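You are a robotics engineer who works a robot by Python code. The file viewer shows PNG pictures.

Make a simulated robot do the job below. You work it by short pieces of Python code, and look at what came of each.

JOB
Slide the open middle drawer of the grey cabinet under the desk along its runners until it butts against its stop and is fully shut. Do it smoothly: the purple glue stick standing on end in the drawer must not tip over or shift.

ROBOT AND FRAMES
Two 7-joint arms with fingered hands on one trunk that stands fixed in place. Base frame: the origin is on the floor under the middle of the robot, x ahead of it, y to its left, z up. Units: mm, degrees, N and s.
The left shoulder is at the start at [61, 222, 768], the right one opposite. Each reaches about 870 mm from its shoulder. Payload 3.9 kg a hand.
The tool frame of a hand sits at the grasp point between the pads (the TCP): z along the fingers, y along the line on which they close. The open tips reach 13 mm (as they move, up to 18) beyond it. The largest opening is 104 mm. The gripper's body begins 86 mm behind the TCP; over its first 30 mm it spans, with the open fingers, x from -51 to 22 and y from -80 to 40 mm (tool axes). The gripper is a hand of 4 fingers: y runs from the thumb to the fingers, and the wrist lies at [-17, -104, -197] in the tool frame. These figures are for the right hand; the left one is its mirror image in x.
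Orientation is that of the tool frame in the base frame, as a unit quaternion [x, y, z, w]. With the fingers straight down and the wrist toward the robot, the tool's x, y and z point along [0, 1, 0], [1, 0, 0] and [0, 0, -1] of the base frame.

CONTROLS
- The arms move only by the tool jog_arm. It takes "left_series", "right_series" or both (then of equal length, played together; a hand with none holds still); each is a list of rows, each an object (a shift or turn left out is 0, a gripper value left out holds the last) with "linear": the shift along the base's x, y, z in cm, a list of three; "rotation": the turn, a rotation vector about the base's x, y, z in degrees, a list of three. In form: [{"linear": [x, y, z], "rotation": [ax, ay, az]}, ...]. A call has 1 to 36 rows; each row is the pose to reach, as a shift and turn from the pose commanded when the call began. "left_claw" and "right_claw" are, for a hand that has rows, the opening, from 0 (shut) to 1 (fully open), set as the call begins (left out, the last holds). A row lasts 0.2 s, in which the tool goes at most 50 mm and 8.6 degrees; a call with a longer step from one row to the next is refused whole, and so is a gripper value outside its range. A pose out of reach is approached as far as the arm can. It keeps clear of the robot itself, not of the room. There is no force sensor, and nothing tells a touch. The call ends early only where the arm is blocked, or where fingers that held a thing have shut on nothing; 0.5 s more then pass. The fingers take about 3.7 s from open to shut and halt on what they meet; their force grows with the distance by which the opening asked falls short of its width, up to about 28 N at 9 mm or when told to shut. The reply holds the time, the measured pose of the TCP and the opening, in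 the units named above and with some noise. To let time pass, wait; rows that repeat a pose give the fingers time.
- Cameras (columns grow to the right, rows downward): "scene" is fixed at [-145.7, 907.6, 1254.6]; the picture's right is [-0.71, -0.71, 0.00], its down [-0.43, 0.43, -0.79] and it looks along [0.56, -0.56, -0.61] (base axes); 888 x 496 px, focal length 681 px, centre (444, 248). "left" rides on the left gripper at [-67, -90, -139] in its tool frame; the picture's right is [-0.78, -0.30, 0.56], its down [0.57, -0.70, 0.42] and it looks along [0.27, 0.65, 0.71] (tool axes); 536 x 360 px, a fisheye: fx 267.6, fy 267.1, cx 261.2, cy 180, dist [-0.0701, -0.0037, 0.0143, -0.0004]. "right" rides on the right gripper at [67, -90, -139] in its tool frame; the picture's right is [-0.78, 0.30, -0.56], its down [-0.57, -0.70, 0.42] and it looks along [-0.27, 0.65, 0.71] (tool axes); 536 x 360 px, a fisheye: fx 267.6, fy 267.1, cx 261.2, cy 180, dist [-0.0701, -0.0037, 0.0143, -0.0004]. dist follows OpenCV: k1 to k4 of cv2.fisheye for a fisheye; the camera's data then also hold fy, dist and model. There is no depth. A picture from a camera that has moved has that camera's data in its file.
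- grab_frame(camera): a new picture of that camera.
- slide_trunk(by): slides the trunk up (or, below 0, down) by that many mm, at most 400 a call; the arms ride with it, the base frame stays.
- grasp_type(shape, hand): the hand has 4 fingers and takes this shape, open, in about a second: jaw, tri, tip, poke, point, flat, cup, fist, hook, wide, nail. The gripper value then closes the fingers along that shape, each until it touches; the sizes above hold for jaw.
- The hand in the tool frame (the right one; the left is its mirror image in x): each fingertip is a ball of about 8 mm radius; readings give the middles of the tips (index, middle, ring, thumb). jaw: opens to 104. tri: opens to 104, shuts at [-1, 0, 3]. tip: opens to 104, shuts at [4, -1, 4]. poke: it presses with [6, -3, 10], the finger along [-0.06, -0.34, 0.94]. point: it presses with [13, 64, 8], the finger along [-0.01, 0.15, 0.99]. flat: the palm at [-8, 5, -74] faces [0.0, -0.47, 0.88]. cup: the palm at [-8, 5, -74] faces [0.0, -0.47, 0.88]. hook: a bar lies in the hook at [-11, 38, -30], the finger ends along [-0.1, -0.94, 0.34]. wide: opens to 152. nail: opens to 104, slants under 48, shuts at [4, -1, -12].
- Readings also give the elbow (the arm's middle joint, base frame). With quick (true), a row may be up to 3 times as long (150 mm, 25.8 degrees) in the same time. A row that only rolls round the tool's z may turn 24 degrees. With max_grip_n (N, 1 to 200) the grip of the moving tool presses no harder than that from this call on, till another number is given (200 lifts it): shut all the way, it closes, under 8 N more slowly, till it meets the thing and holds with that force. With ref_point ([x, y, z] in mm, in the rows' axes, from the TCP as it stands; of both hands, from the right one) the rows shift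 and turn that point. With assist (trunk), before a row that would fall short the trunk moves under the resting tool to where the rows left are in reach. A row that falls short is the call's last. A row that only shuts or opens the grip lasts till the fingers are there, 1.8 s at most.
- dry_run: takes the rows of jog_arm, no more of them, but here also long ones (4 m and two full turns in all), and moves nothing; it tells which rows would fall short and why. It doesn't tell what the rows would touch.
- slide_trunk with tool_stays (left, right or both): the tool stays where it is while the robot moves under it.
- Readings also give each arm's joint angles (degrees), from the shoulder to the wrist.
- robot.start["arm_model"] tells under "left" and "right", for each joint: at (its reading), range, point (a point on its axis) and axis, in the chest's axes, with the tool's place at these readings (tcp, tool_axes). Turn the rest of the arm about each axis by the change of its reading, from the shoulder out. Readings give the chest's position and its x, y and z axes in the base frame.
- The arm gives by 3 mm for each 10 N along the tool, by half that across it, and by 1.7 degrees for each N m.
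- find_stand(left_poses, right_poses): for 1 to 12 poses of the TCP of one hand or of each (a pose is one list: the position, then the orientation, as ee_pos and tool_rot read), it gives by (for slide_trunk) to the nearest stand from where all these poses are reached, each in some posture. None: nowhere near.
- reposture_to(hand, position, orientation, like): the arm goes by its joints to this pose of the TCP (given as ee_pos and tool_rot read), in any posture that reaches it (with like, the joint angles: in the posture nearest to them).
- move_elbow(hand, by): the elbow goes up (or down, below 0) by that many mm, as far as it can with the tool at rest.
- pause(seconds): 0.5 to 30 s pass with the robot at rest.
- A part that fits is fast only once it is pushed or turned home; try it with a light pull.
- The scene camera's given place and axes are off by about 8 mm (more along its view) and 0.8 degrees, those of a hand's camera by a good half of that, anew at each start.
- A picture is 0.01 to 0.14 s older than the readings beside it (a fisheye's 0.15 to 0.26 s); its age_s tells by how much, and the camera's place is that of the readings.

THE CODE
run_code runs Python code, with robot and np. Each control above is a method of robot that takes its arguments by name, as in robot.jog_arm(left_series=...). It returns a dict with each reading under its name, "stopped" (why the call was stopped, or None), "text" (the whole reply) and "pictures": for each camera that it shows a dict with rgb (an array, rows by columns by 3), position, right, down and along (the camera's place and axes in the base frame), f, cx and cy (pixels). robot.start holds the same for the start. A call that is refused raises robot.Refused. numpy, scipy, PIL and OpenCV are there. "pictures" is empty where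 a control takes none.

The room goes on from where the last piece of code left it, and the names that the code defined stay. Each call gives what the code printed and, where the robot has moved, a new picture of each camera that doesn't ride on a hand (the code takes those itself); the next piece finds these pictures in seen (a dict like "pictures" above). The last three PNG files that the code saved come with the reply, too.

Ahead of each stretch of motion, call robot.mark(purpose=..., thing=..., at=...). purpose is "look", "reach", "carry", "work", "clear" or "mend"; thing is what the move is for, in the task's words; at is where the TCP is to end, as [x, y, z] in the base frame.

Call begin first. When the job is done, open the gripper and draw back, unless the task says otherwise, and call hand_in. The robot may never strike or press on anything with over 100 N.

Request:
begin()

```text
The code runs in /workdir/runs/start0.
clock: 0.0
left_ee_pos: [418.8, 464.3, 514.9]
left_tool_rot: [0.706, 0.708, -0.001, 0.0]
left_gripper_width: 103.7
left_shape: jaw
left_fingertips: [[-11.8, 59.1, 3.2], [11.1, 60.4, 4.1], [35.2, 60.6, 0.4], [-0.9, -60.0, 1.5]]
left_joint angles: [-25.8, 49.4, 28.0, 130.5, 55.1, -73.6, 9.1]
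left_elbow: [-15.5, 447.2, 599.5]
right_ee_pos: [600.1, 48.4, 624.1]
right_tool_rot: [0.707, 0.707, 0.0, -0.001]
right_gripper_width: 103.6
right_shape: jaw
right_fingertips: [[11.7, 59.6, 3.9], [-11.3, 60.6, 4.1], [-35.0, 58.9, 0.4], [-0.5, -60.6, 0.5]]
right_joint angles: [85.0, 36.5, -62.4, 85.0, -123.1, 83.6, -115.9]
right_elbow: [370.4, -288.5, 793.6]
trunk travel left (down, up): [-219.0, 721.0]
chest position: [0.0, 0.6, 766.5]
chest axes: [[1.0, 0.0004, -0.0001], [-0.0004, 1.0, -0.0001], [0.0001, 0.0001, 1.0]]
at 0 s; pictures: scene
```

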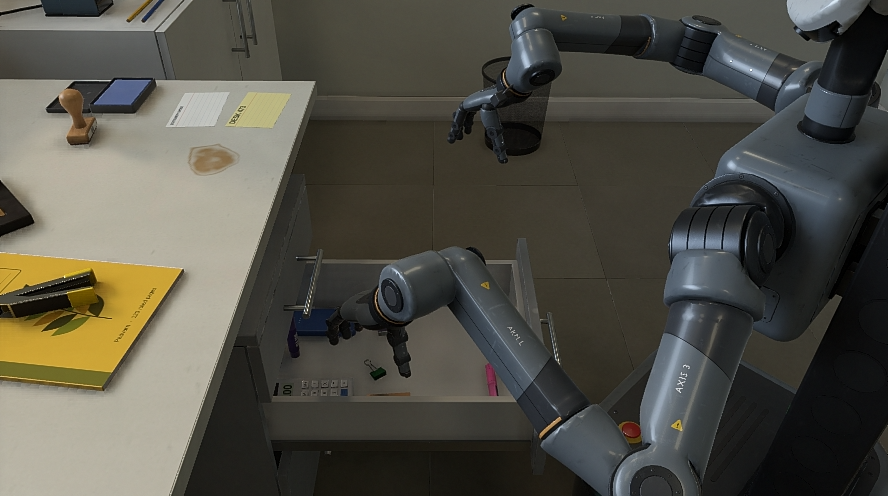

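```python
from PIL import Image
import json
print(robot.start.keys())
print(robot.start['text'])
print(json.dumps(robot.start['arm_model'],default=str))
P={}
for c in ['scene','left','right']:
    r=robot.grab_frame(camera=c)
    p=r['pictures'][c]; P[c]=p
    print(c,{k:v for k,v in p.items() if k!='rgb'})
    im=Image.fromarray(p['rgb'])
    im=im.resize((im.width*2,im.height*2),Image.LANCZOS)
    im.save(c+'.png')
```

```text
dict_keys(['stopped', 'text', 'clock', 'left_ee_pos', 'left_tool_rot', 'left_gripper_width', 'left_shape', 'left_fingertips', 'left_joint angles', 'left_elbow', 'right_ee_pos', 'right_tool_rot', 'right_gripper_width', 'right_shape', 'right_fingertips', 'right_joint angles', 'right_elbow', 'trunk travel left (down, up)', 'chest position', 'chest axes', 'pictures', 'arm_model'])
clock: 0.0
left_ee_pos: [418.8, 464.3, 514.9]
left_tool_rot: [0.706, 0.708, -0.001, 0.0]
left_gripper_width: 103.7
left_shape: jaw
left_fingertips: [[-11.8, 59.1, 3.2], [11.1, 60.4, 4.1], [35.2, 60.6, 0.4], [-0.9, -60.0, 1.5]]
left_joint angles: [-25.8, 49.4, 28.0, 130.5, 55.1, -73.6, 9.1]
left_elbow: [-15.5, 447.2, 599.5]
right_ee_pos: [600.1, 48.4, 624.1]
right_tool_rot: [0.707, 0.707, 0.0, -0.001]
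right_gripper_width: 103.6
right_shape: jaw
right_fingertips: [[11.7, 59.6, 3.9], [-11.3, 60.6, 4.1], [-35.0, 58.9, 0.4], [-0.5, -60.6, 0.5]]
right_joint angles: [85.0, 36.5, -62.4, 85.0, -123.1, 83.6, -115.9]
right_elbow: [370.4, -288.5, 793.6]
trunk travel left (down, up): [-219.0, 721.0]
chest position: [0.0, 0.6, 766.5]
chest axes: [[1.0, 0.0004, -0.0001], [-0.0004, 1.0, -0.0001], [0.0001, 0.0001, 1.0]]
{"left": {"at": [-25.82, 49.35, 28.0, 130.47, 55.07, -73.56, 9.12], "range": [[-66.0, 170.0], [-23.0, 147.0], [-147.0, 147.0], [2.0, 144.0], [-164.0, 164.0], [-115.0, 115.0], [-172.0, 172.0]], "point": [[69.9, 153.4, 0.1], [61.0, 222.3, 2.1], [29.0, 286.0, -47.4], [-18.7, 447.3, -164.0], [91.5, 455.6, -140.1], [314.0, 481.2, -54.5], [347.1, 481.3, -98.4]], "axis": [[0.0, -0.9553, -0.2957], [0.9002, 0.1288, -0.4159], [0.3686, -0.7338, 0.5706], [0.2181, -0.5285, -0.8205], [-0.9267, 0.1516, -0.3439], [-0.1262, -0.9874, -0.0954], [-0.6019, -0.0002, 0.7986]], "slides": [false, false, false, false, false, false, false], "tcp": [418.5, 464.5, -251.0], "tool_axes": [[-0.0004, 1.0, 0.0], [1.0, 0.0004, 0.0001], [0.0001, 0.0, -1.0]]}, "right": {"at": [85.03, 36.5, -62.36, 85.01, -123.06, 83.57, -115.85], "range": [[-66.0, 170.0], [-23.0, 147.0], [-147.0, 147.0], [2.0, 144.0], [-164.0, 164.0], [-115.0, 115.0], [-172.0, 172.0]], "point": [[69.9, -153.7, 0.1], [90.4, -217.6, 18.0], [171.9, -247.1, 19.7], [372.1, -288.3, 28.7], [444.2, -203.3, 47.6], [495.5, 30.9, 54.0], [528.6, 30.9, 10.1]], "axis": [[0.0, -0.9554, 0.2954], [-0.0865, -0.2943, -0.9518], [0.9402, -0.3402, 0.0197], [-0.0762, -0.1537, 0.9852], [0.4126, 0.8946, 0.1715], [-0.7192, 0.4355, -0.5414], [0.6017, 0.0008, -0.7987]], "slides": [false, false, false, false, false, false, false], "tcp": [599.9, 47.8, -142.5], "tool_axes":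 [[-0.0009, 1.0, 0.0003], [1.0, 0.0009, -0.0001], [-0.0001, 0.0003, -1.0]]}}
scene {'position': array([-145.7,  907.6, 1254.6]), 'right': array([-0.7067, -0.7075,  0.    ]), 'down': array([-0.4295,  0.429 , -0.7947]), 'along': array([ 0.5622, -0.5616, -0.607 ]), 'f': 681.4, 'cx': 444.0, 'cy': 248.0, 'age_s': 0.023}
left {'position': array([329.3, 398.6, 652.7]), 'right': array([-0.2966, -0.7761, -0.5565]), 'down': array([-0.7007,  0.5728, -0.4252]), 'along': array([ 0.6488,  0.2638, -0.7138]), 'f': 267.6, 'cx': 261.2, 'cy': 180.0, 'fy': 267.1, 'dist': array([-0.0701, -0.0037,  0.0143, -0.0004]), 'model': 'fisheye', 'age_s': 0.231}
right {'position': array([511.1, 113. , 763. ]), 'right': array([ 0.2974, -0.7753,  0.5571]), 'down': array([-0.7003, -0.5738, -0.4247]), 'along': array([ 0.649 , -0.2638, -0.7136]), 'f': 267.6, 'cx': 261.2, 'cy': 180.0, 'fy': 267.1, 'dist': array([-0.0701, -0.0037,  0.0143, -0.0004]), 'model': 'fisheye', 'age_s': 0.2}
at 0 s; pictures: scene.png, left.png, right.png
```

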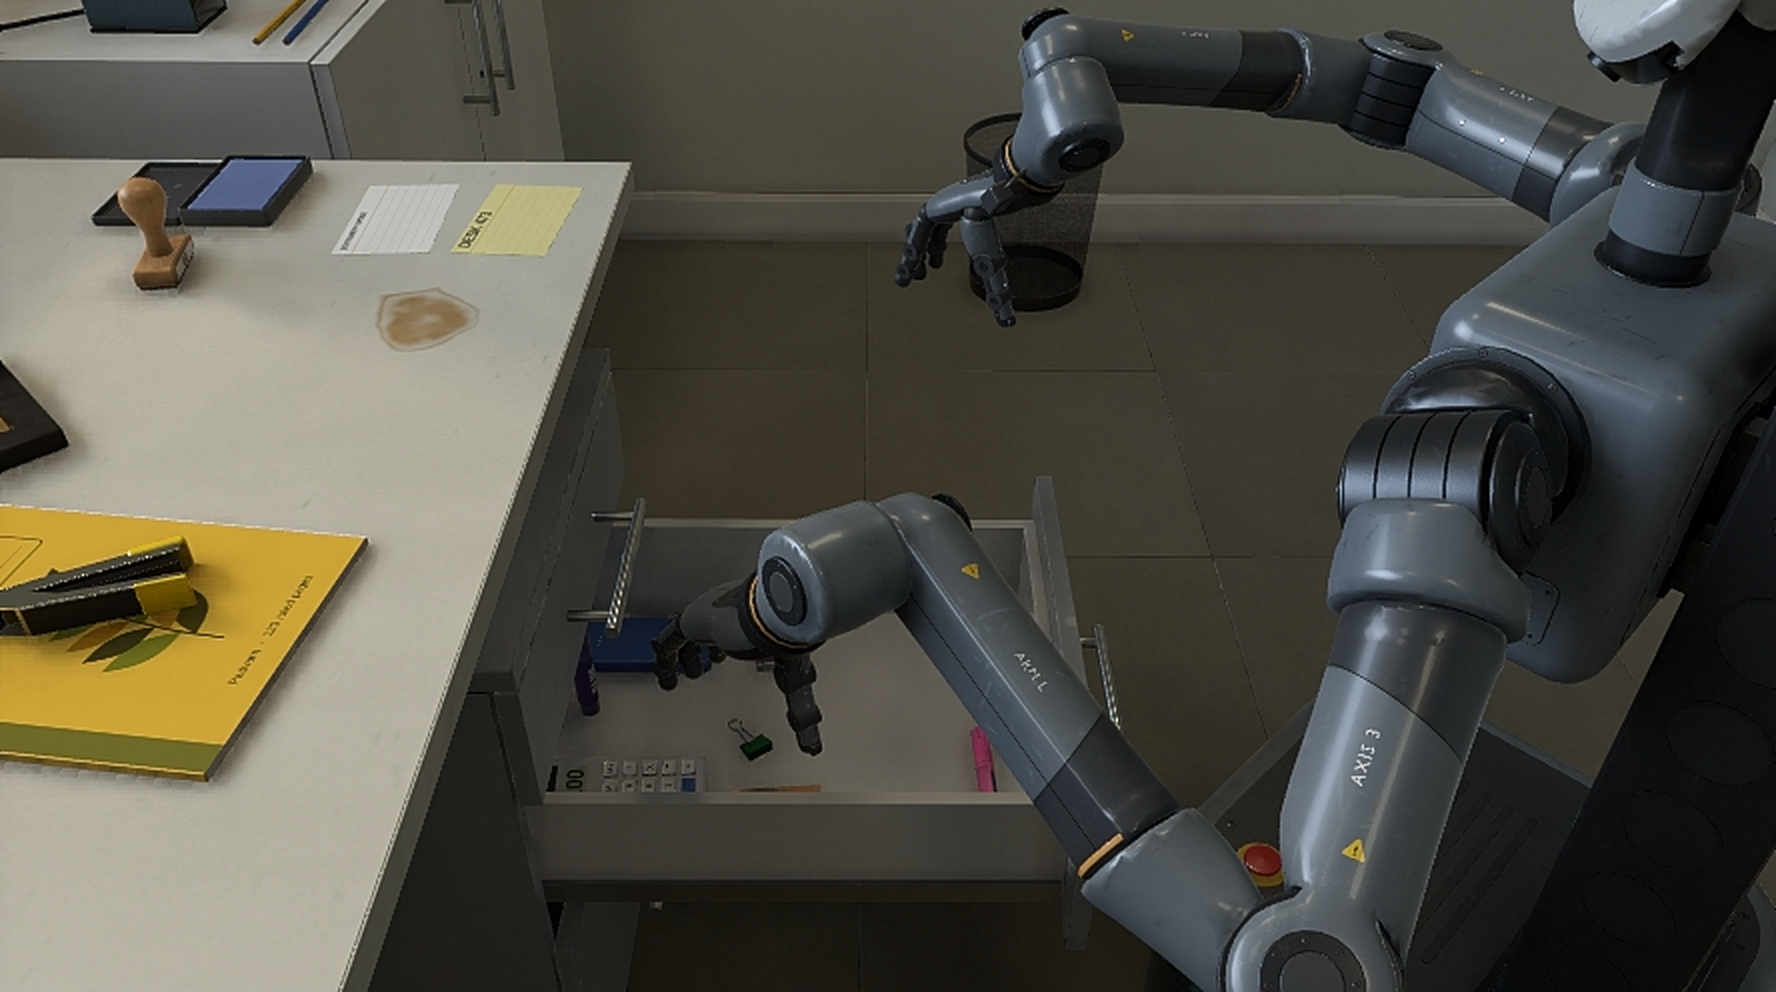

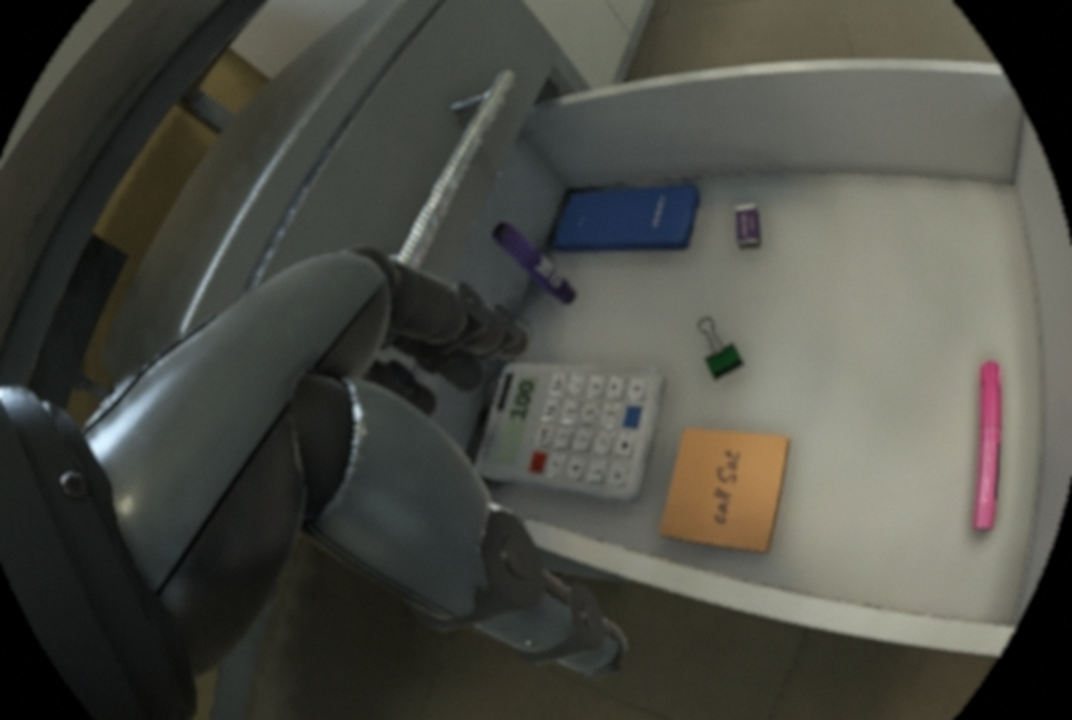

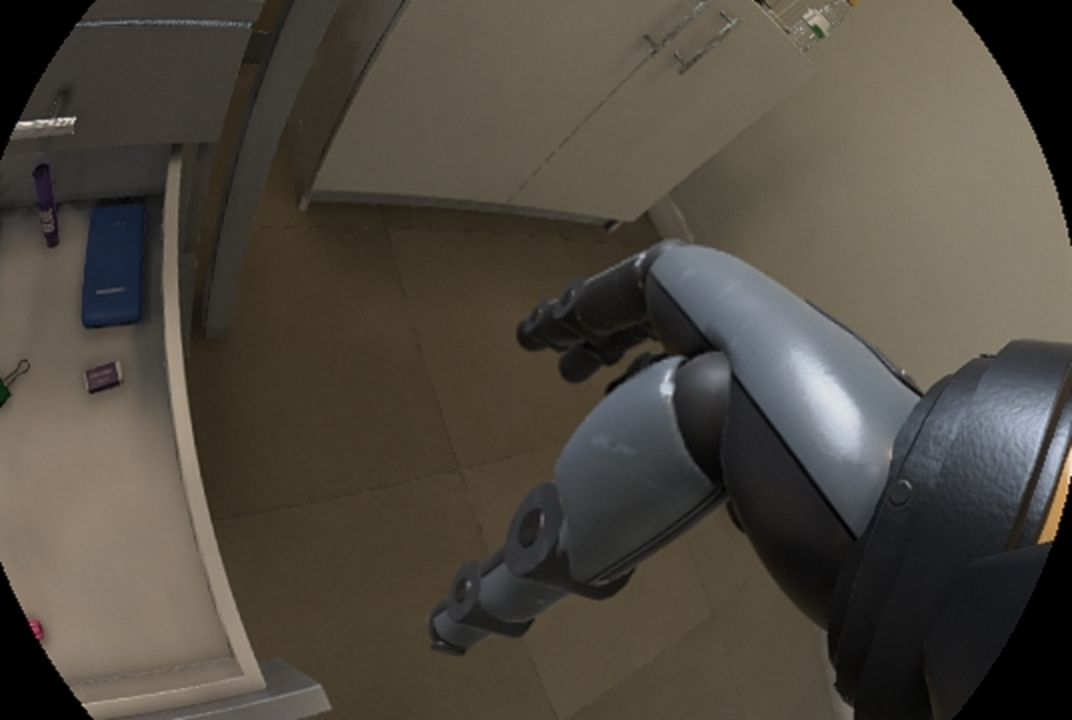

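```python
import cv2
from PIL import ImageDraw
def avg(c,n=6):
    ps=[robot.grab_frame(camera=c)['pictures'][c] for i in range(n)]
    p=dict(ps[-1]); p['rgb']=np.mean([q['rgb'].astype(float) for q in ps],0)
    for k in ['position','right','down','along']:
        p[k]=np.mean([q[k] for q in ps],0)
    return p
def crop(p,box,s,name,gamma=0.6,pts=None,step=20):
    a=(255*(np.clip(p['rgb'],0,255)/255.)**gamma).astype(np.uint8)
    im=Image.fromarray(a).crop(box); im=im.resize((im.width*s,im.height*s),Image.BICUBIC)
    d=ImageDraw.Draw(im)
    for x in range((box[0]//step+1)*step,box[2],step):
        X=(x-box[0]+.5)*s; d.line([X,0,X,8],fill='yellow'); d.text((X+2,8),str(x),fill='yellow')
    for y in range((box[1]//step+1)*step,box[3],step):
        Y=(y-box[1]+.5)*s; d.line([0,Y,8,Y],fill='yellow'); d.text((10,Y-5),str(y),fill='yellow')
    if pts is not None:
        for (u,v) in pts:
            X=(u-box[0]+.5)*s;Y=(v-box[1]+.5)*s; d.ellipse([X-3,Y-3,X+3,Y+3],outline='red')
    im.save(name)
def ray(p,u,v):
    if p.get('model')=='fisheye':
        K=np.array([[p['f'],0,p['cx']],[0,p['fy'],p['cy']],[0,0,1.]])
        x,y=cv2.fisheye.undistortPoints(np.array([[[u,v]]],float),K,np.array(p['dist'],float))[0,0]
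    else: x=(u-p['cx'])/p['f'];y=(v-p['cy'])/p['f']
    d=x*p['right']+y*p['down']+p['along']; return d/np.linalg.norm(d)
def proj(p,X):
    d=np.array(X,float)-p['position']; x,y,z=d@p['right'],d@p['down'],d@p['along']
    if p.get('model')=='fisheye':
        r=np.hypot(x,y);t=np.arctan2(r,z);k=p['dist'];td=t*(1+k[0]*t**2+k[1]*t**4+k[2]*t**6+k[3]*t**8)
        return np.array([p['cx']+p['f']*td*x/r,p['cy']+p['fy']*td*y/r])
    return np.array([p['cx']+p['f']*x/z,p['cy']+p['f']*y/z])
def tri(obs):
    A=np.zeros((3,3));b=np.zeros(3)
    for p,u,v in obs:
        d=ray(p,u,v);M=np.eye(3)-np.outer(d,d);A+=M;b+=M@p['position']
    X=np.linalg.solve(A,b)
    return X,[np.round(proj(p,X)-[u,v],1) for p,u,v in obs]
def atz(p,u,v,z):
    d=ray(p,u,v);return p['position']+d*(z-p['position'][2])/d[2]
S0,L0,R0=avg('scene'),avg('left'),avg('right')
crop(S0,(220,160,400,496),5,'a.png')
crop(S0,(460,220,680,496),5,'b.png')
crop(R0,(0,0,200,360),4,'c.png')
```

```text
at 0 s; pictures: a.png, b.png, c.png
```

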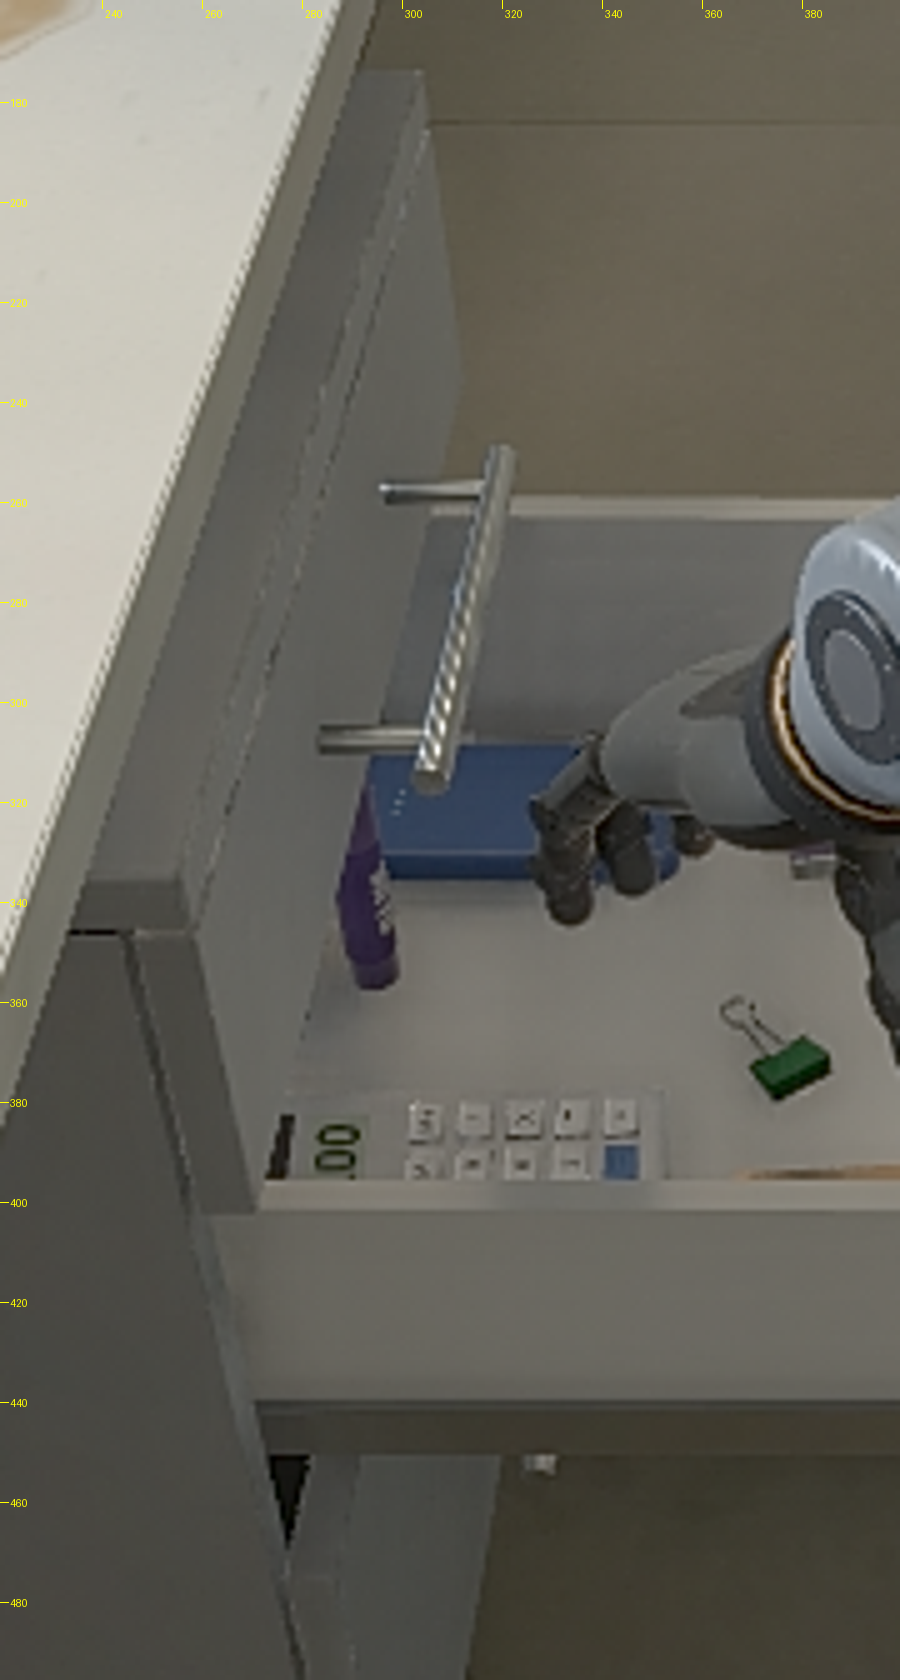

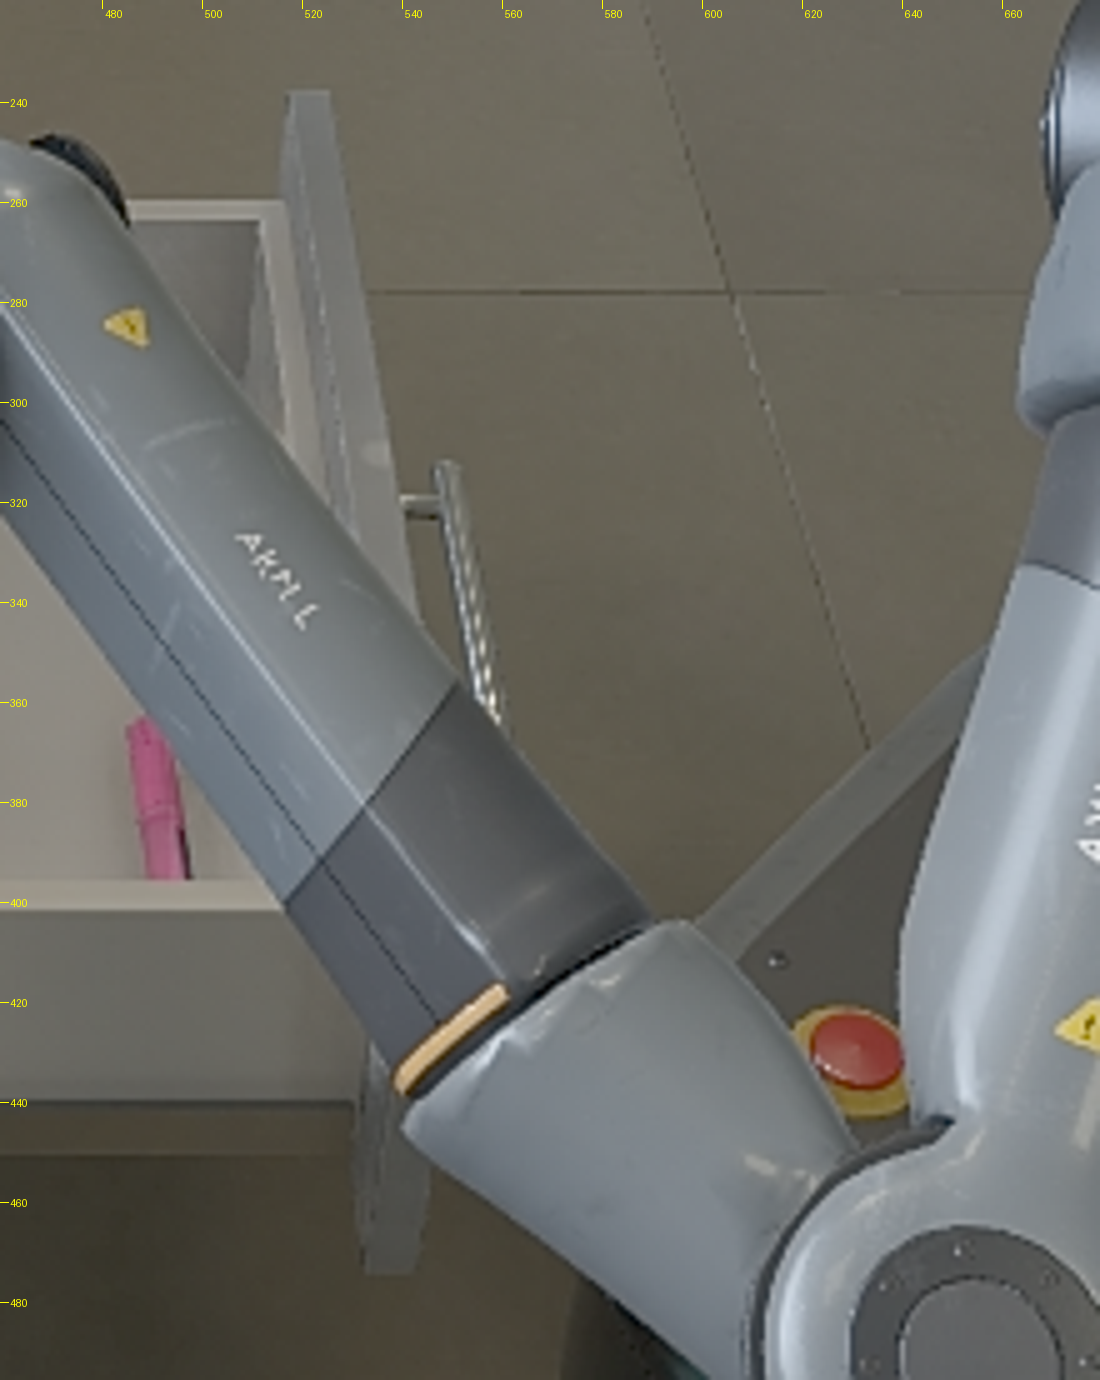

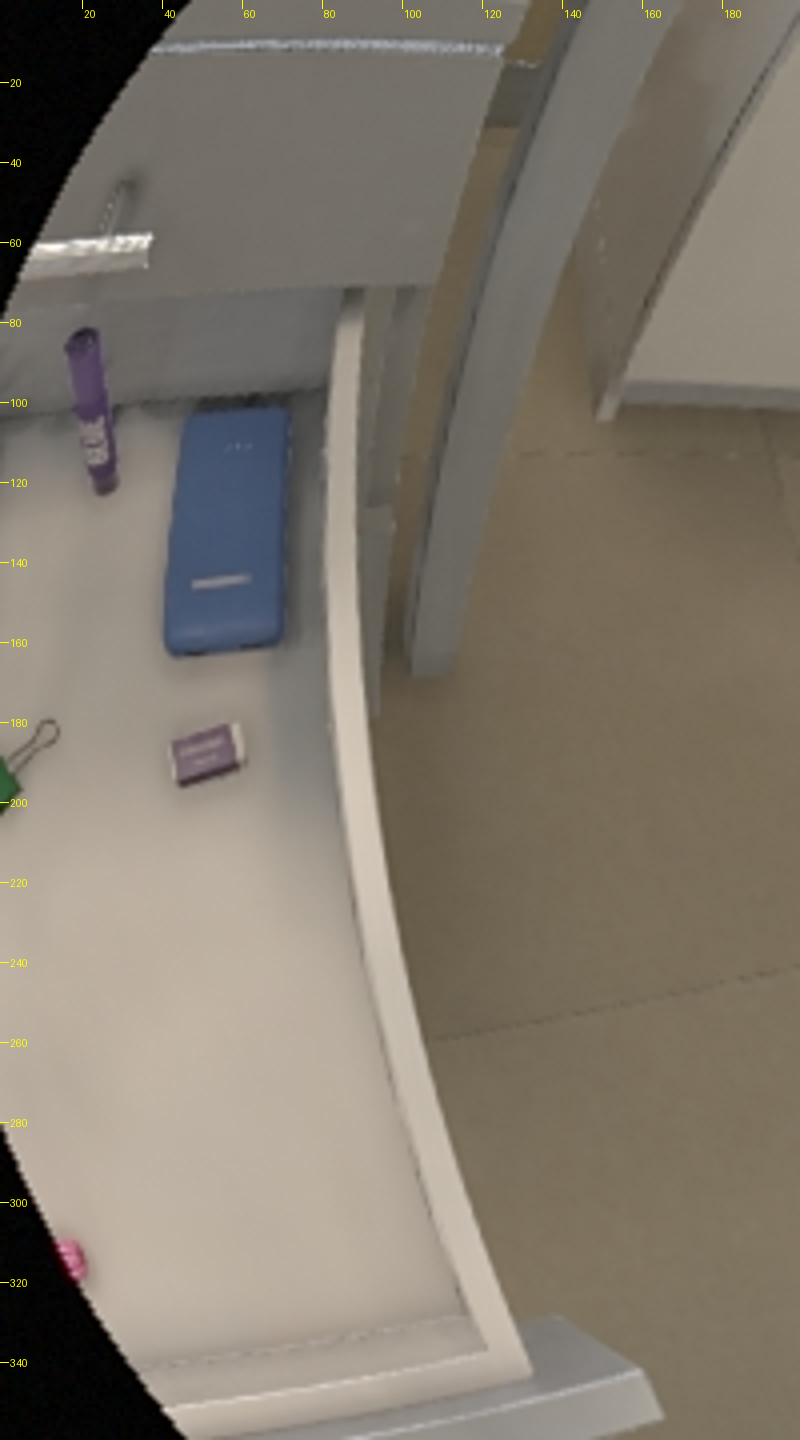

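```python
crop(L0,(200,0,536,200),4,'a.png',gamma=0.7)
crop(L0,(200,160,536,360),4,'b.png',gamma=0.7)
U=np.array([1,1,0])/2**.5; V=np.array([-1,1,0])/2**.5; Z=np.array([0,0,1.])
def uv(X): return np.round([X@U,X@V,X[2]],1)
F={
'glue base':[(S0,294.7,354.5),(L0,284,148),(R0,26,121)],
'glue top':[(L0,251,116),(R0,20,84.5)],
'top handle far end':[(S0,320,250),(L0,254,37),(R0,37,62)],
'top handle far post foot':[(S0,296,258),(L0,227,53),(R0,31,45)],
'front top far outer':[(S0,525.5,237.7),(R0,165.3,353.5)],
'front top far inner':[(S0,517,237.7),(R0,159.5,341.7)],
'box inner corner top':[(S0,511.3,263.5),(R0,121.5,337)],
'pink end':[(S0,488,364),(L0,495,181),(R0,20,314)],
'clip loop':[(S0,367,361.5),(L0,353,162),(R0,11.5,182.5)],
'top front far upper':[(S0,305.3,185),(R0,125,12.5)],
'top front far lower':[(S0,312,235),(R0,107.5,70.5),(L0,277,32)],
}
for k,o in F.items():
    X,e=tri(o); print(k,np.round(X,1),uv(X),e)
from scipy.spatial.transform import Rotation as Rot
st=robot.start
for h in ['left','right']:
    Rm=Rot.from_quat(st[h+'_tool_rot']).as_matrix()
    for t in st[h+'_fingertips']:
        X=np.array(st[h+'_ee_pos'])+Rm@np.array(t); print(h,np.round(proj(S0,X),1),np.round(proj(L0 if h=='left' else R0,X),1))
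```

```text
glue base [684.3 464.9 302.9] [ 812.6 -155.2  302.9] [array([5.2, 4.1]), array([-2.6, -1. ]), array([ 1.7, -3.4])]
glue top [677.1 463.  407.6] [ 806.2 -151.4  407.6] [array([-0.3, -0.1]), array([0. , 0.3])]
top handle far end [679.7 382.5 512.8] [ 751.  -210.2  512.8] [array([4.7, 3.5]), array([-2.7,  0.8]), array([ 3.5, -4.9])]
top handle far post foot [693.  426.2 513.1] [ 791.4 -188.6  513.1] [array([3.9, 2.9]), array([-2. ,  1.1]), array([ 3. , -3.9])]
front top far outer [495.8  31.3 462.3] [ 372.8 -328.5  462.3] [array([ 3.6, -0.8]), array([-3. , -5.4])]
front top far inner [507.1  42.9 462. ] [ 388.9 -328.2  462. ] [array([ 3.9, -0.7]), array([-2.9, -5.9])]
box inner corner top [487.3  79.3 428.6] [ 400.7 -288.5  428.6] [array([ 4.1, -0.4]), array([-2.4, -6. ])]
pink end [397.7 229.5 323.1] [ 443.5 -119.   323.1] [array([8.1, 1.5]), array([-6.1, -4.6]), array([-2.3, -2.7])]
clip loop [569.1 380.  308. ] [ 671.1 -133.7  308. ] [array([6.4, 3.7]), array([-4.8, -2.6]), array([ 0.8, -2.8])]
top front far upper [798.2 326.4 570.6] [ 795.2 -333.6  570.6] [array([1.7, 3.5]), array([ 3.1, -3.9])]
top front far lower [799.1 328.1 448.5] [ 797.1 -333.1  448.5] [array([1.5, 6. ]), array([ 2.1, -3.6]), array([-0.3, -3. ])]
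left [367.4 330.1] [251.7 163.4]
left [355.4 337.6] [230.6 179.3]
left [342.7 343.8] [207.  193.7]
left [414.8 373.9] [293.8 312.6]
right [459.8 141.5] [268.3 163.6]
right [467.6 137.4] [289.9 179.5]
right [476.6 132. ] [312.9 195.2]
right [511.5 159.9] [228.3 314.5]
at 0 s; pictures: a.png, b.png
```

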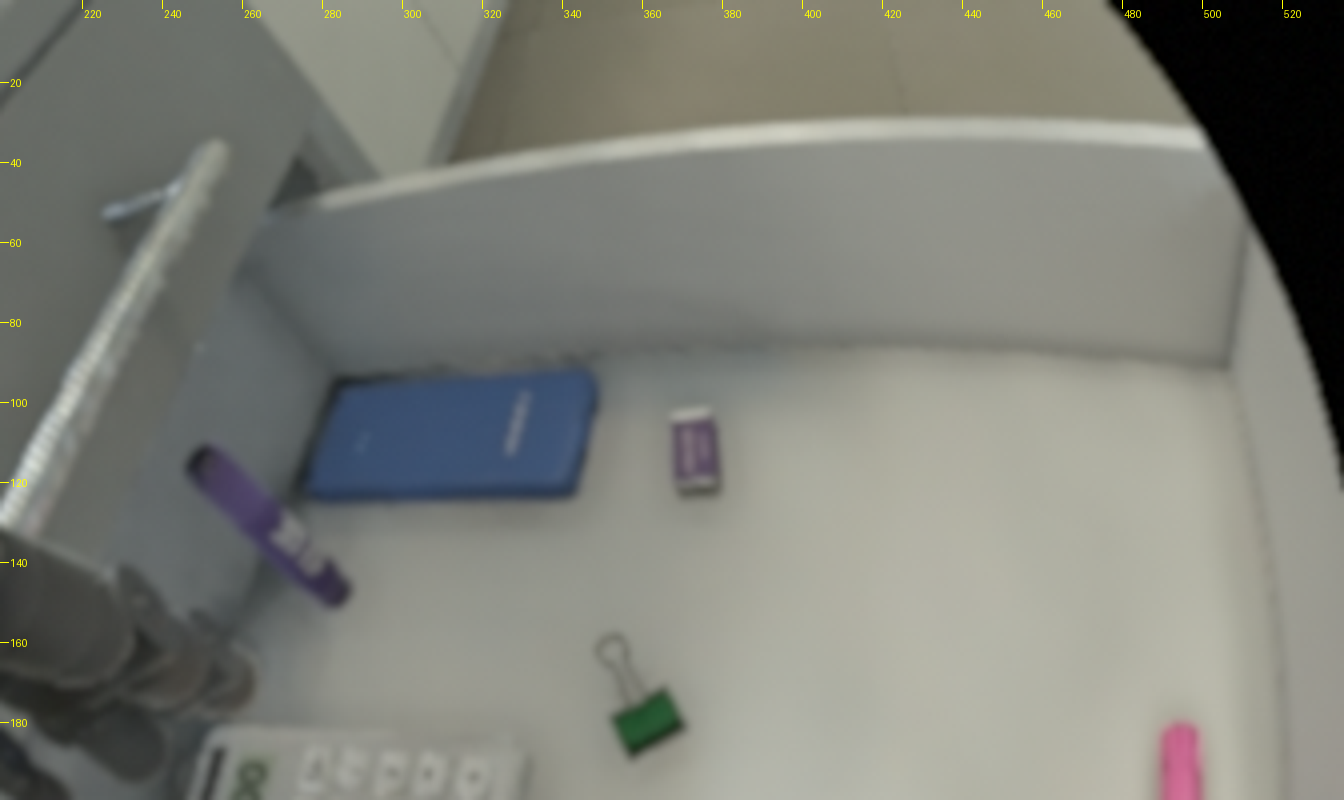

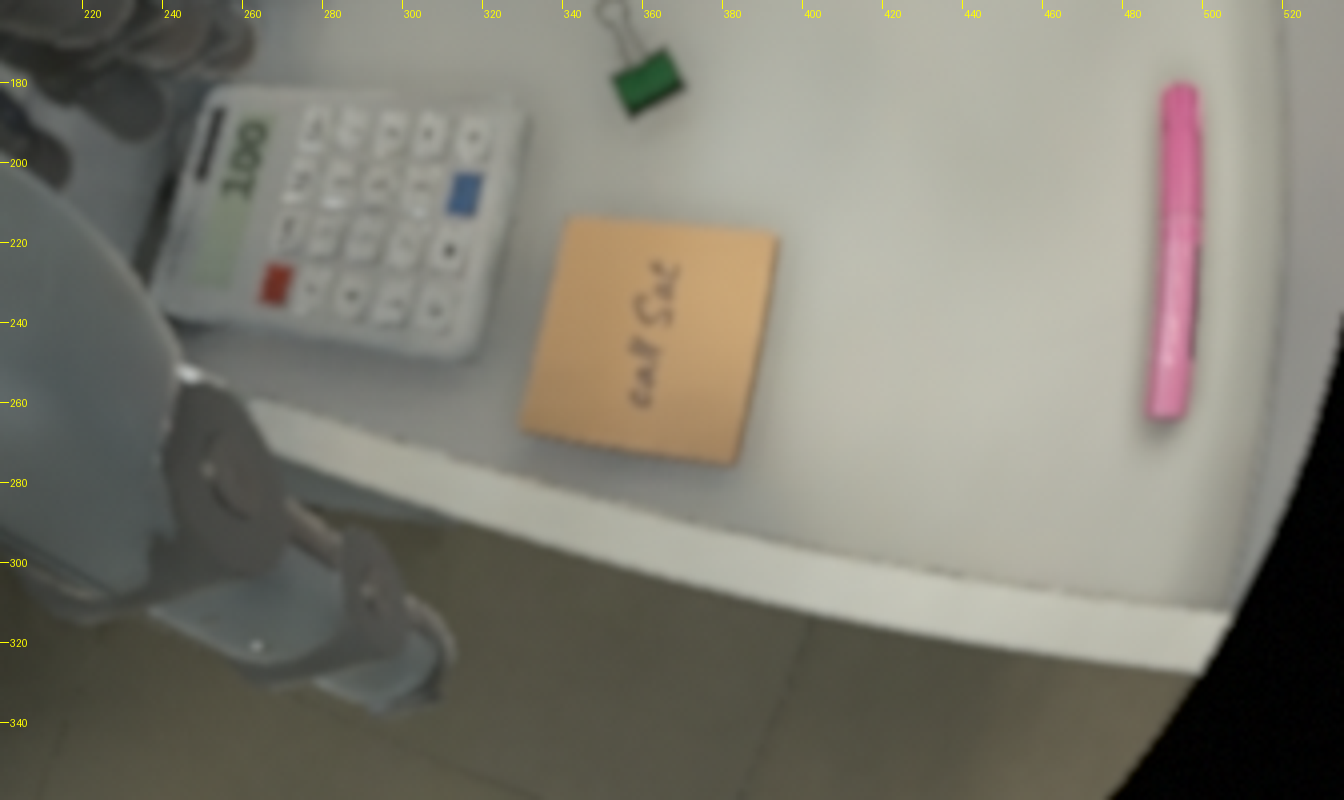

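```python
crop(S0,(315,300,425,390),8,'a.png',step=10)
crop(S0,(435,95,525,175),8,'b.png',step=10)
crop(R0,(190,130,340,340),5,'c.png',step=10)
```

```text
at 0 s; pictures: a.png, b.png, c.png
```

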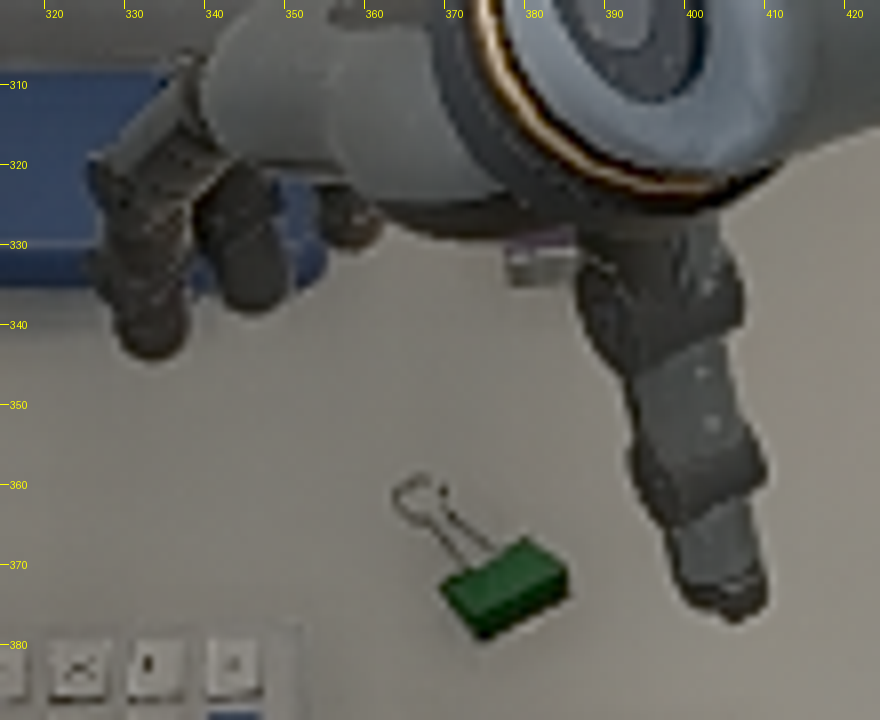

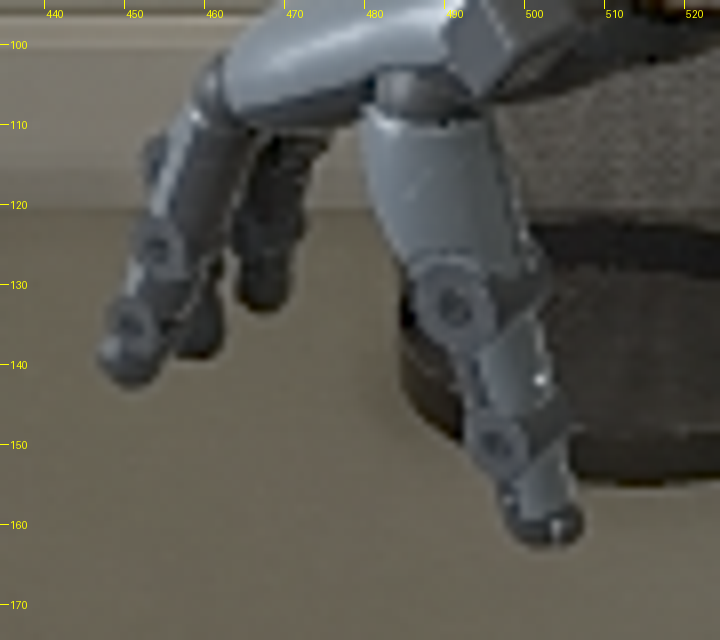

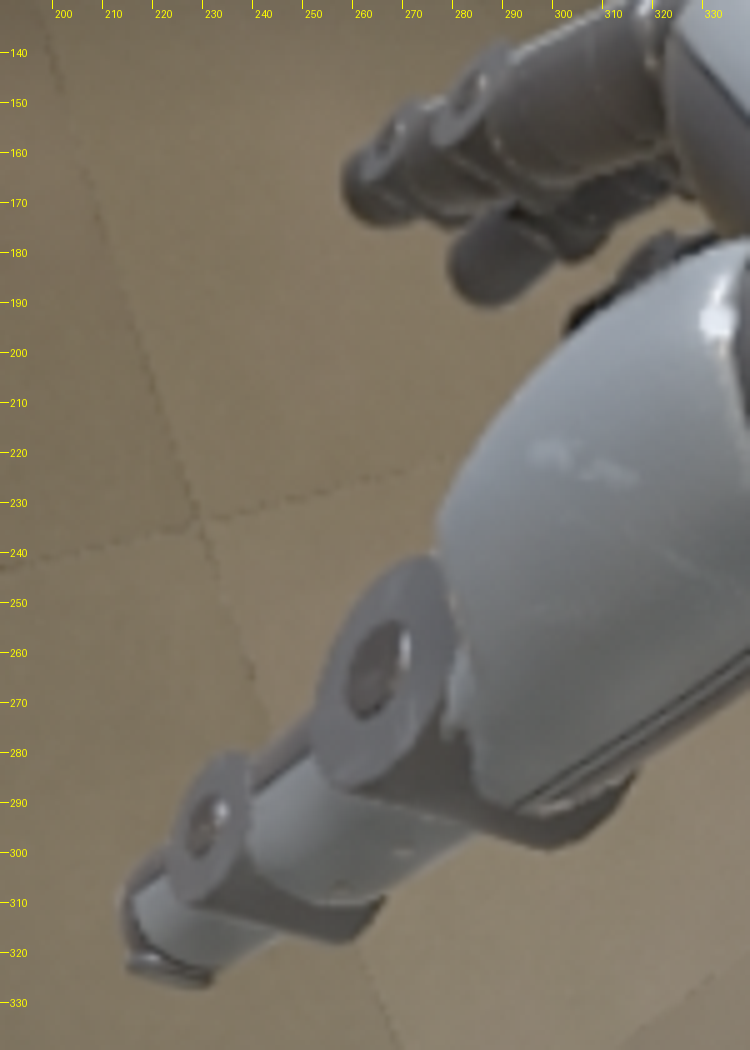

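```python
from scipy.optimize import least_squares
def corr(p,c):
    q=dict(p); B=np.array([p['right'],p['down'],p['along']]).T
    B2=B@Rot.from_rotvec(np.radians(c[3:6])).as_matrix()
    q['position']=p['position']+B@c[:3]; q['right'],q['down'],q['along']=B2.T; return q
def tips(st,h):
    Rm=Rot.from_quat(st[h+'_tool_rot']).as_matrix()
    return np.array(st[h+'_ee_pos'])+np.array(st[h+'_fingertips'])@Rm.T
TL,TR=tips(st,'left'),tips(st,'right')
known=[('S',TL[0],358.3,326.5),('S',TL[1],346,334),('S',TL[2],333.5,340),('S',TL[3],405,371.5),
('S',TR[0],450.8,139),('S',TR[1],458.8,135.5),('S',TR[2],467.3,129.8),('S',TR[3],502,158),
('L',TL[0],254,168.5),('L',TL[1],232,186),('L',TL[2],208.5,199),('R',TR[0],266.3,166.5),('R',TR[1],287.3,182.7)]
names=dict(th=45,u0=795,uF=373,t=17,vf=-330,vn=80,zT=570,zTb=448,zFt=445,zFb=290,zh=513,hv1=-210,hv2=-40,hp=19,ho=38,zH=390,zs=420,vs1=-290,vs2=35,ts=12,zfl=303)
free={'glue base':[('S',294.7,354.5),('L',283.5,147.5),('R',26,121)],
'clip loop':[('S',366.5,361.5),('L',352.7,162),('R',11.5,182.5)],
'clip corner':[('S',375,379.3),('L',358,188.3)],
'blue key':[('S',343.7,391.8),('L',315.7,208)],
'eraser':[('L',373.3,111.5),('R',51,187.5)],
'pb logo':[('L',329,105),('R',54.7,144.7)],
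'pb led':[('S',299.3,319.7),('L',290,110),('R',59.3,111)],
'gluetop':[('L',250.5,115),('R',20,84.5)],
'pink':[('S',488,365),('L',494.7,182),('R',19,314)],
'post-it corner':[('S',410,392.5),('L',394,218.5)]}
def model(m):
    th=np.radians(m['th']);Uu=np.array([np.cos(th),np.sin(th),0]);Vv=np.array([-np.sin(th),np.cos(th),0])
    W=lambda u,v,z:u*Uu+v*Vv+z*Z
    g=type('o',(),m)
    pts=[('S',W(g.u0,g.vf,g.zT),305.3,185.5),('R',W(g.u0,g.vf,g.zT),125,13),
    ('S',W(g.u0,g.vf,g.zTb),312,234),('R',W(g.u0,g.vf,g.zTb),107.5,70.5),('L',W(g.u0,g.vf,g.zTb),277,31),
    ('S',W(g.u0,g.vn,g.zT),258.3,346.3),('S',W(g.u0,g.vn,g.zTb),270.5,402.3),('S',W(g.u0+g.t,g.vn,g.zT),246,346.3),
    ('S',W(g.uF,g.vf,g.zFt),525.5,237.7),('R',W(g.uF,g.vf,g.zFt),165.3,353.5),
    ('S',W(g.uF+g.t,g.vf,g.zFt),517,237.7),('R',W(g.uF+g.t,g.vf,g.zFt),159.5,341.7),
    ('R',W(g.uF+g.t,g.vf,g.zFb),139.5,328),
    ('S',W(g.uF,g.vn,g.zFb),542.5,474),('S',W(g.uF+g.t,g.vn,g.zFb),532.7,474),
    ('S',W(g.u0-g.ho,g.hv1,g.zh),320,250.5),('L',W(g.u0-g.ho,g.hv1,g.zh),254,36.5),('R',W(g.u0-g.ho,g.hv1,g.zh),37,62),
    ('S',W(g.u0-g.ho,g.hv2,g.zh),305.7,315.3),
    ('S',W(g.u0,g.hv1+g.hp,g.zh),296,258),('L',W(g.u0,g.hv1+g.hp,g.zh),226.5,53),('R',W(g.u0,g.hv1+g.hp,g.zh),31,45),
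    ('S',W(g.u0,g.hv2-g.hp,g.zh),283.5,307.3),
    ('S',W(g.uF-g.ho,g.hv1,g.zH),549,313.3),
    ('S',W(g.uF+g.t+g.ts,g.vs1,g.zs),511.3,263.5),('R',W(g.uF+g.t+g.ts,g.vs1,g.zs),121.5,337),
    ('S',W(g.uF+g.t,g.vs1-g.ts,g.zs),516.5,259.5),('R',W(g.uF+g.t,g.vs1-g.ts,g.zs),132.3,343),
    ('L',W(g.uF+g.t+g.ts,g.vs1,g.zfl),507,91.5)]
    lines=[(c,W(0,v,g.zs),Uu,a,b) for c,v,a,b in [('S',g.vs1,330,263),('S',g.vs1,380,263.2),('S',g.vs1-g.ts,330,258.7),('S',g.vs2,280,395.3),('S',g.vs2,500,395.5),('S',g.vs2+g.ts,280,401.5),('S',g.vs2+g.ts,500,401.6),
     ('R',g.vs1,81,140),('R',g.vs1-g.ts,88.7,140),('R',g.vs1,94.5,260),('R',g.vs1-g.ts,105.5,260),('L',g.vs1,420,34.3),('L',g.vs1,300,48.3),('L',g.vs2,500,312.3),('L',g.vs2+g.ts,500,327.5),('L',g.vs2,300,269.5),('L',g.vs2+g.ts,300,286)]]
    return pts,lines
x0=np.r_[np.zeros(18),list(names.values()),np.concatenate([tri([({'S':S0,'L':L0,'R':R0}[c],a,b) for c,a,b in o])[0] for o in free.values()])]
def res(x):
    C={'S':corr(S0,x[:6]),'L':corr(L0,x[6:12]),'R':corr(R0,x[12:18])}
    m=dict(zip(names,x[18:])); pts,lines=model(m); r=[]
    for c,X,a,b in known+pts: r+=list(proj(C[c],X)-[a,b])
    for c,X,d,a,b in lines:
        n=np.cross(X-C[c]['position'],d);n/=np.linalg.norm(n); r.append(ray(C[c],a,b)@n*C[c]['f'])
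    for X,o in zip(x[18+len(names):].reshape(-1,3),free.values()):
        for c,a,b in o: r+=list(proj(C[c],X)-[a,b])
    r+=list(x[:18]/np.array([5,5,10,.6,.6,.6]+[3,3,5,.4,.4,.4]*2)*0.7)
    return np.array(r)
sol=least_squares(res,x0,loss='soft_l1')
x=sol.x; cov=np.linalg.inv(sol.jac.T@sol.jac)*.5
print(np.round(x[:18].reshape(3,6),2)); M=dict(zip(names,x[18:]))
for i,k in enumerate(names): print(k,round(M[k],1),'+-',round(cov[18+i,18+i]**.5,1))
print(np.round(sol.fun,1))
for k,X in zip(free,x[18+len(names):].reshape(-1,3)): print(k,uv(X))
cS,cL,cR=x[:6],x[6:12],x[12:18]
```

```text
[[ 2.67  2.9  -4.38 -0.08  0.64 -0.15]
 [-1.93 -4.06  5.31  0.07 -0.    0.27]
 [ 1.09 -2.74 -6.46 -0.16  0.08 -0.01]]
th 45.1 +- 0.1
u0 780.8 +- 0.9
uF 361.0 +- 1.1
t 16.8 +- 0.7
vf -327.9 +- 1.8
vn 86.6 +- 2.1
zT 575.9 +- 1.3
zTb 459.9 +- 1.8
zFt 455.8 +- 1.9
zFb 279.6 +- 3.1
zh 518.0 +- 1.2
hv1 -205.2 +- 1.8
hv2 -37.3 +- 2.3
hp 20.2 +- 1.1
ho 39.7 +- 0.8
zH 367.5 +- 2.5
zs 425.0 +- 1.2
vs1 -285.4 +- 1.7
vs2 44.2 +- 1.5
ts 12.8 +- 0.5
zfl 314.6 +- 2.6
[-0.3  0.4  0.   0.3 -0.2  0.5  0.1 -1.1  0.2  0.5  0.  -0.   0.5  0.3
  0.4 -0.  -0.1  0.   0.3 -1.2 -0.4  0.5  0.   0.2  0.1 -0.7 -0.5 -0.3
  0.1 -0.2 -0.3  1.5  0.5 -0.2  2.9 -6.1  0.   0.3  0.1 -0.3  0.   0.3
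 -0.2 -0.  -0.2  0.3 -0.2 -0.  -0.  -0.  -0.8 -0.1 -0.  -0.1 -0.4 -0.1
  0.5 -0.2 -0.5  0.3  0.  -0.1  0.2  0.3  0.  -0.6  0.1  0.4  0.1  0.6
 -0.6 -0.4 -0.  -0.  -0.2 -0.1 -0.6 -0.1  0.6 -0.2  1.5  0.9 -0.3 -0.1
  0.  -0.1  0.2  0.  -0.2  0.3  0.1  0.3  0.4 -1.4  0.5 -0.   0.2 -0.5
  0.2  1.7 -0.8  0.2 -0.4  0.3  1.1  0.3 -0.7  0.5  0.  -0.4  0.1  0.2
 -0.  -0.1 -0.1  0.1  0.1  0.   0.  -0.  -0.  -0.1 -0.   0.   0.1 -0.1
 -0.   0.   0.1 -1.3 -0.1  0.7 -0.6 -0.7  0.3 -0.4 -0.1  0.1  0.5  0.8
 -0.2 -0.2  0.2  0.1 -0.5 -0.1 -0.   0.1  0.   0.4  0.4 -0.3 -0.1  0.7
 -0.2 -0.5 -0.9  0.7  0.1 -0.   0.5  0.3 -0.6 -0.9 -0.3  0.1 -0. ]
glue base [ 803.1 -151.3  311.3]
clip loop [ 665.2 -130.1  313.9]
clip corner [647.8 -90.4 309.9]
blue key [698.5 -47.4 325.4]
eraser [ 642.2 -220.3  322.8]
pb logo [ 722.6 -229.7  332.1]
pb led [ 808.9 -232.3  323.6]
gluetop [ 801.9 -150.8  416.4]
pink [ 439.4 -114.9  321.9]
post-it corner [582.6 -50.5 320.3]
at 0 s; pictures: none, as the robot has not moved
```

```python
th=np.radians(M['th']);U=np.array([np.cos(th),np.sin(th),0]);V=np.array([-np.sin(th),np.cos(th),0])
W=lambda u,v,z:u*U+v*V+z*Z
Sc,Lc,Rc=corr(S0,cS),corr(L0,cL),corr(R0,cR)
for z in [650,700,740]: print('desk edge',z,uv(atz(Sc,316,81,z)),uv(atz(Sc,171,495,z)))
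for z in [150,200,250,300]: print('base edge',z,np.round(atz(Sc,600,402,z)),np.round(atz(Sc,655,350,z)),'estop',np.round(atz(Sc,631,430,z)))
for y in [100,130,160]:
    d=ray(Sc,780,340);print('chest bottom',np.round(Sc['position']+d*(y-Sc['position'][1])/d[1]))
Rdown=Rot.from_matrix(np.array([[0,1,0],[1,0,0],[0,0,-1.]]).T)
def ori(yaw,tau): return Rot.from_euler('z',yaw,degrees=True)*Rot.from_euler('y',-tau,degrees=True)*Rdown
tipL=np.array(st['left_fingertips'])
def tcp_for(uface,v,z,R):
    t=R.apply(tipL[:3]); lead=(t@U).max()+8
    return W(uface-lead,v-t[1]@V,z-t[1][2])
p0=np.array(st['left_ee_pos']);Rl0=Rot.from_quat(st['left_tool_rot'])
def row(p,R,p0,R0): return {'linear':list((p-p0)/10),'rotation':list(np.degrees((R*R0.inv()).as_rotvec()))}
for yaw,tau,v,z in [(45,20,-121,420),(45,20,-60,420),(45,20,20,400),(25,20,-121,420),(0,20,-121,420),(0,20,0,400)]:
    R=ori(yaw,tau)
    ps=[list(tcp_for(u,v,z,R))+list(R.as_quat()) for u in [340,450,600,785]]
    ps=[list(tcp_for(340,v,480,R))+list(R.as_quat())]+ps
    r=robot.find_stand(left_poses=ps)
    print(yaw,tau,v,z,np.round(ps[1][:3]),'wrist',np.round(np.array(ps[1][:3])+R.apply([17,-104,-197])),r['text'])
```

```text
desk edge 650 [ 794.4 -626.8  650. ] [798.  361.6 650. ]
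desk edge 700 [ 773.1 -513.   700. ] [776.4 393.7 700. ]
desk edge 740 [ 756.1 -422.   740. ] [759.1 419.3 740. ]
base edge 150 [261.  19. 150.] [ 259. -193.  150.] estop [177.  34. 150.]
base edge 200 [242.  59. 200.] [ 240. -143.  200.] estop [162.  74. 200.]
base edge 250 [224.  99. 250.] [221. -93. 250.] estop [147. 114. 250.]
base edge 300 [205. 140. 300.] [203. -43. 300.] estop [132. 153. 300.]
chest bottom [-15. 100. 584.]
chest bottom [-20. 130. 609.]
chest bottom [-25. 160. 634.]
45 20 -121 420 [287. 101. 403.] wrist [158.  -4. 553.] by: 100.0
45 20 -60 420 [244. 144. 403.] wrist [115.  39. 553.] by: 100.0
45 20 20 400 [187. 200. 383.] wrist [ 58.  95. 533.] by: 100.0
25 20 -121 420 [267. 110. 403.] wrist [110.  55. 553.] by: 100.0
0 20 -121 420 [250. 127. 403.] wrist [ 85. 144. 553.] by: 100.0
0 20 0 400 [165. 212. 383.] wrist [ -0. 229. 533.] by: 100.0
at 0 s; pictures: scene
```

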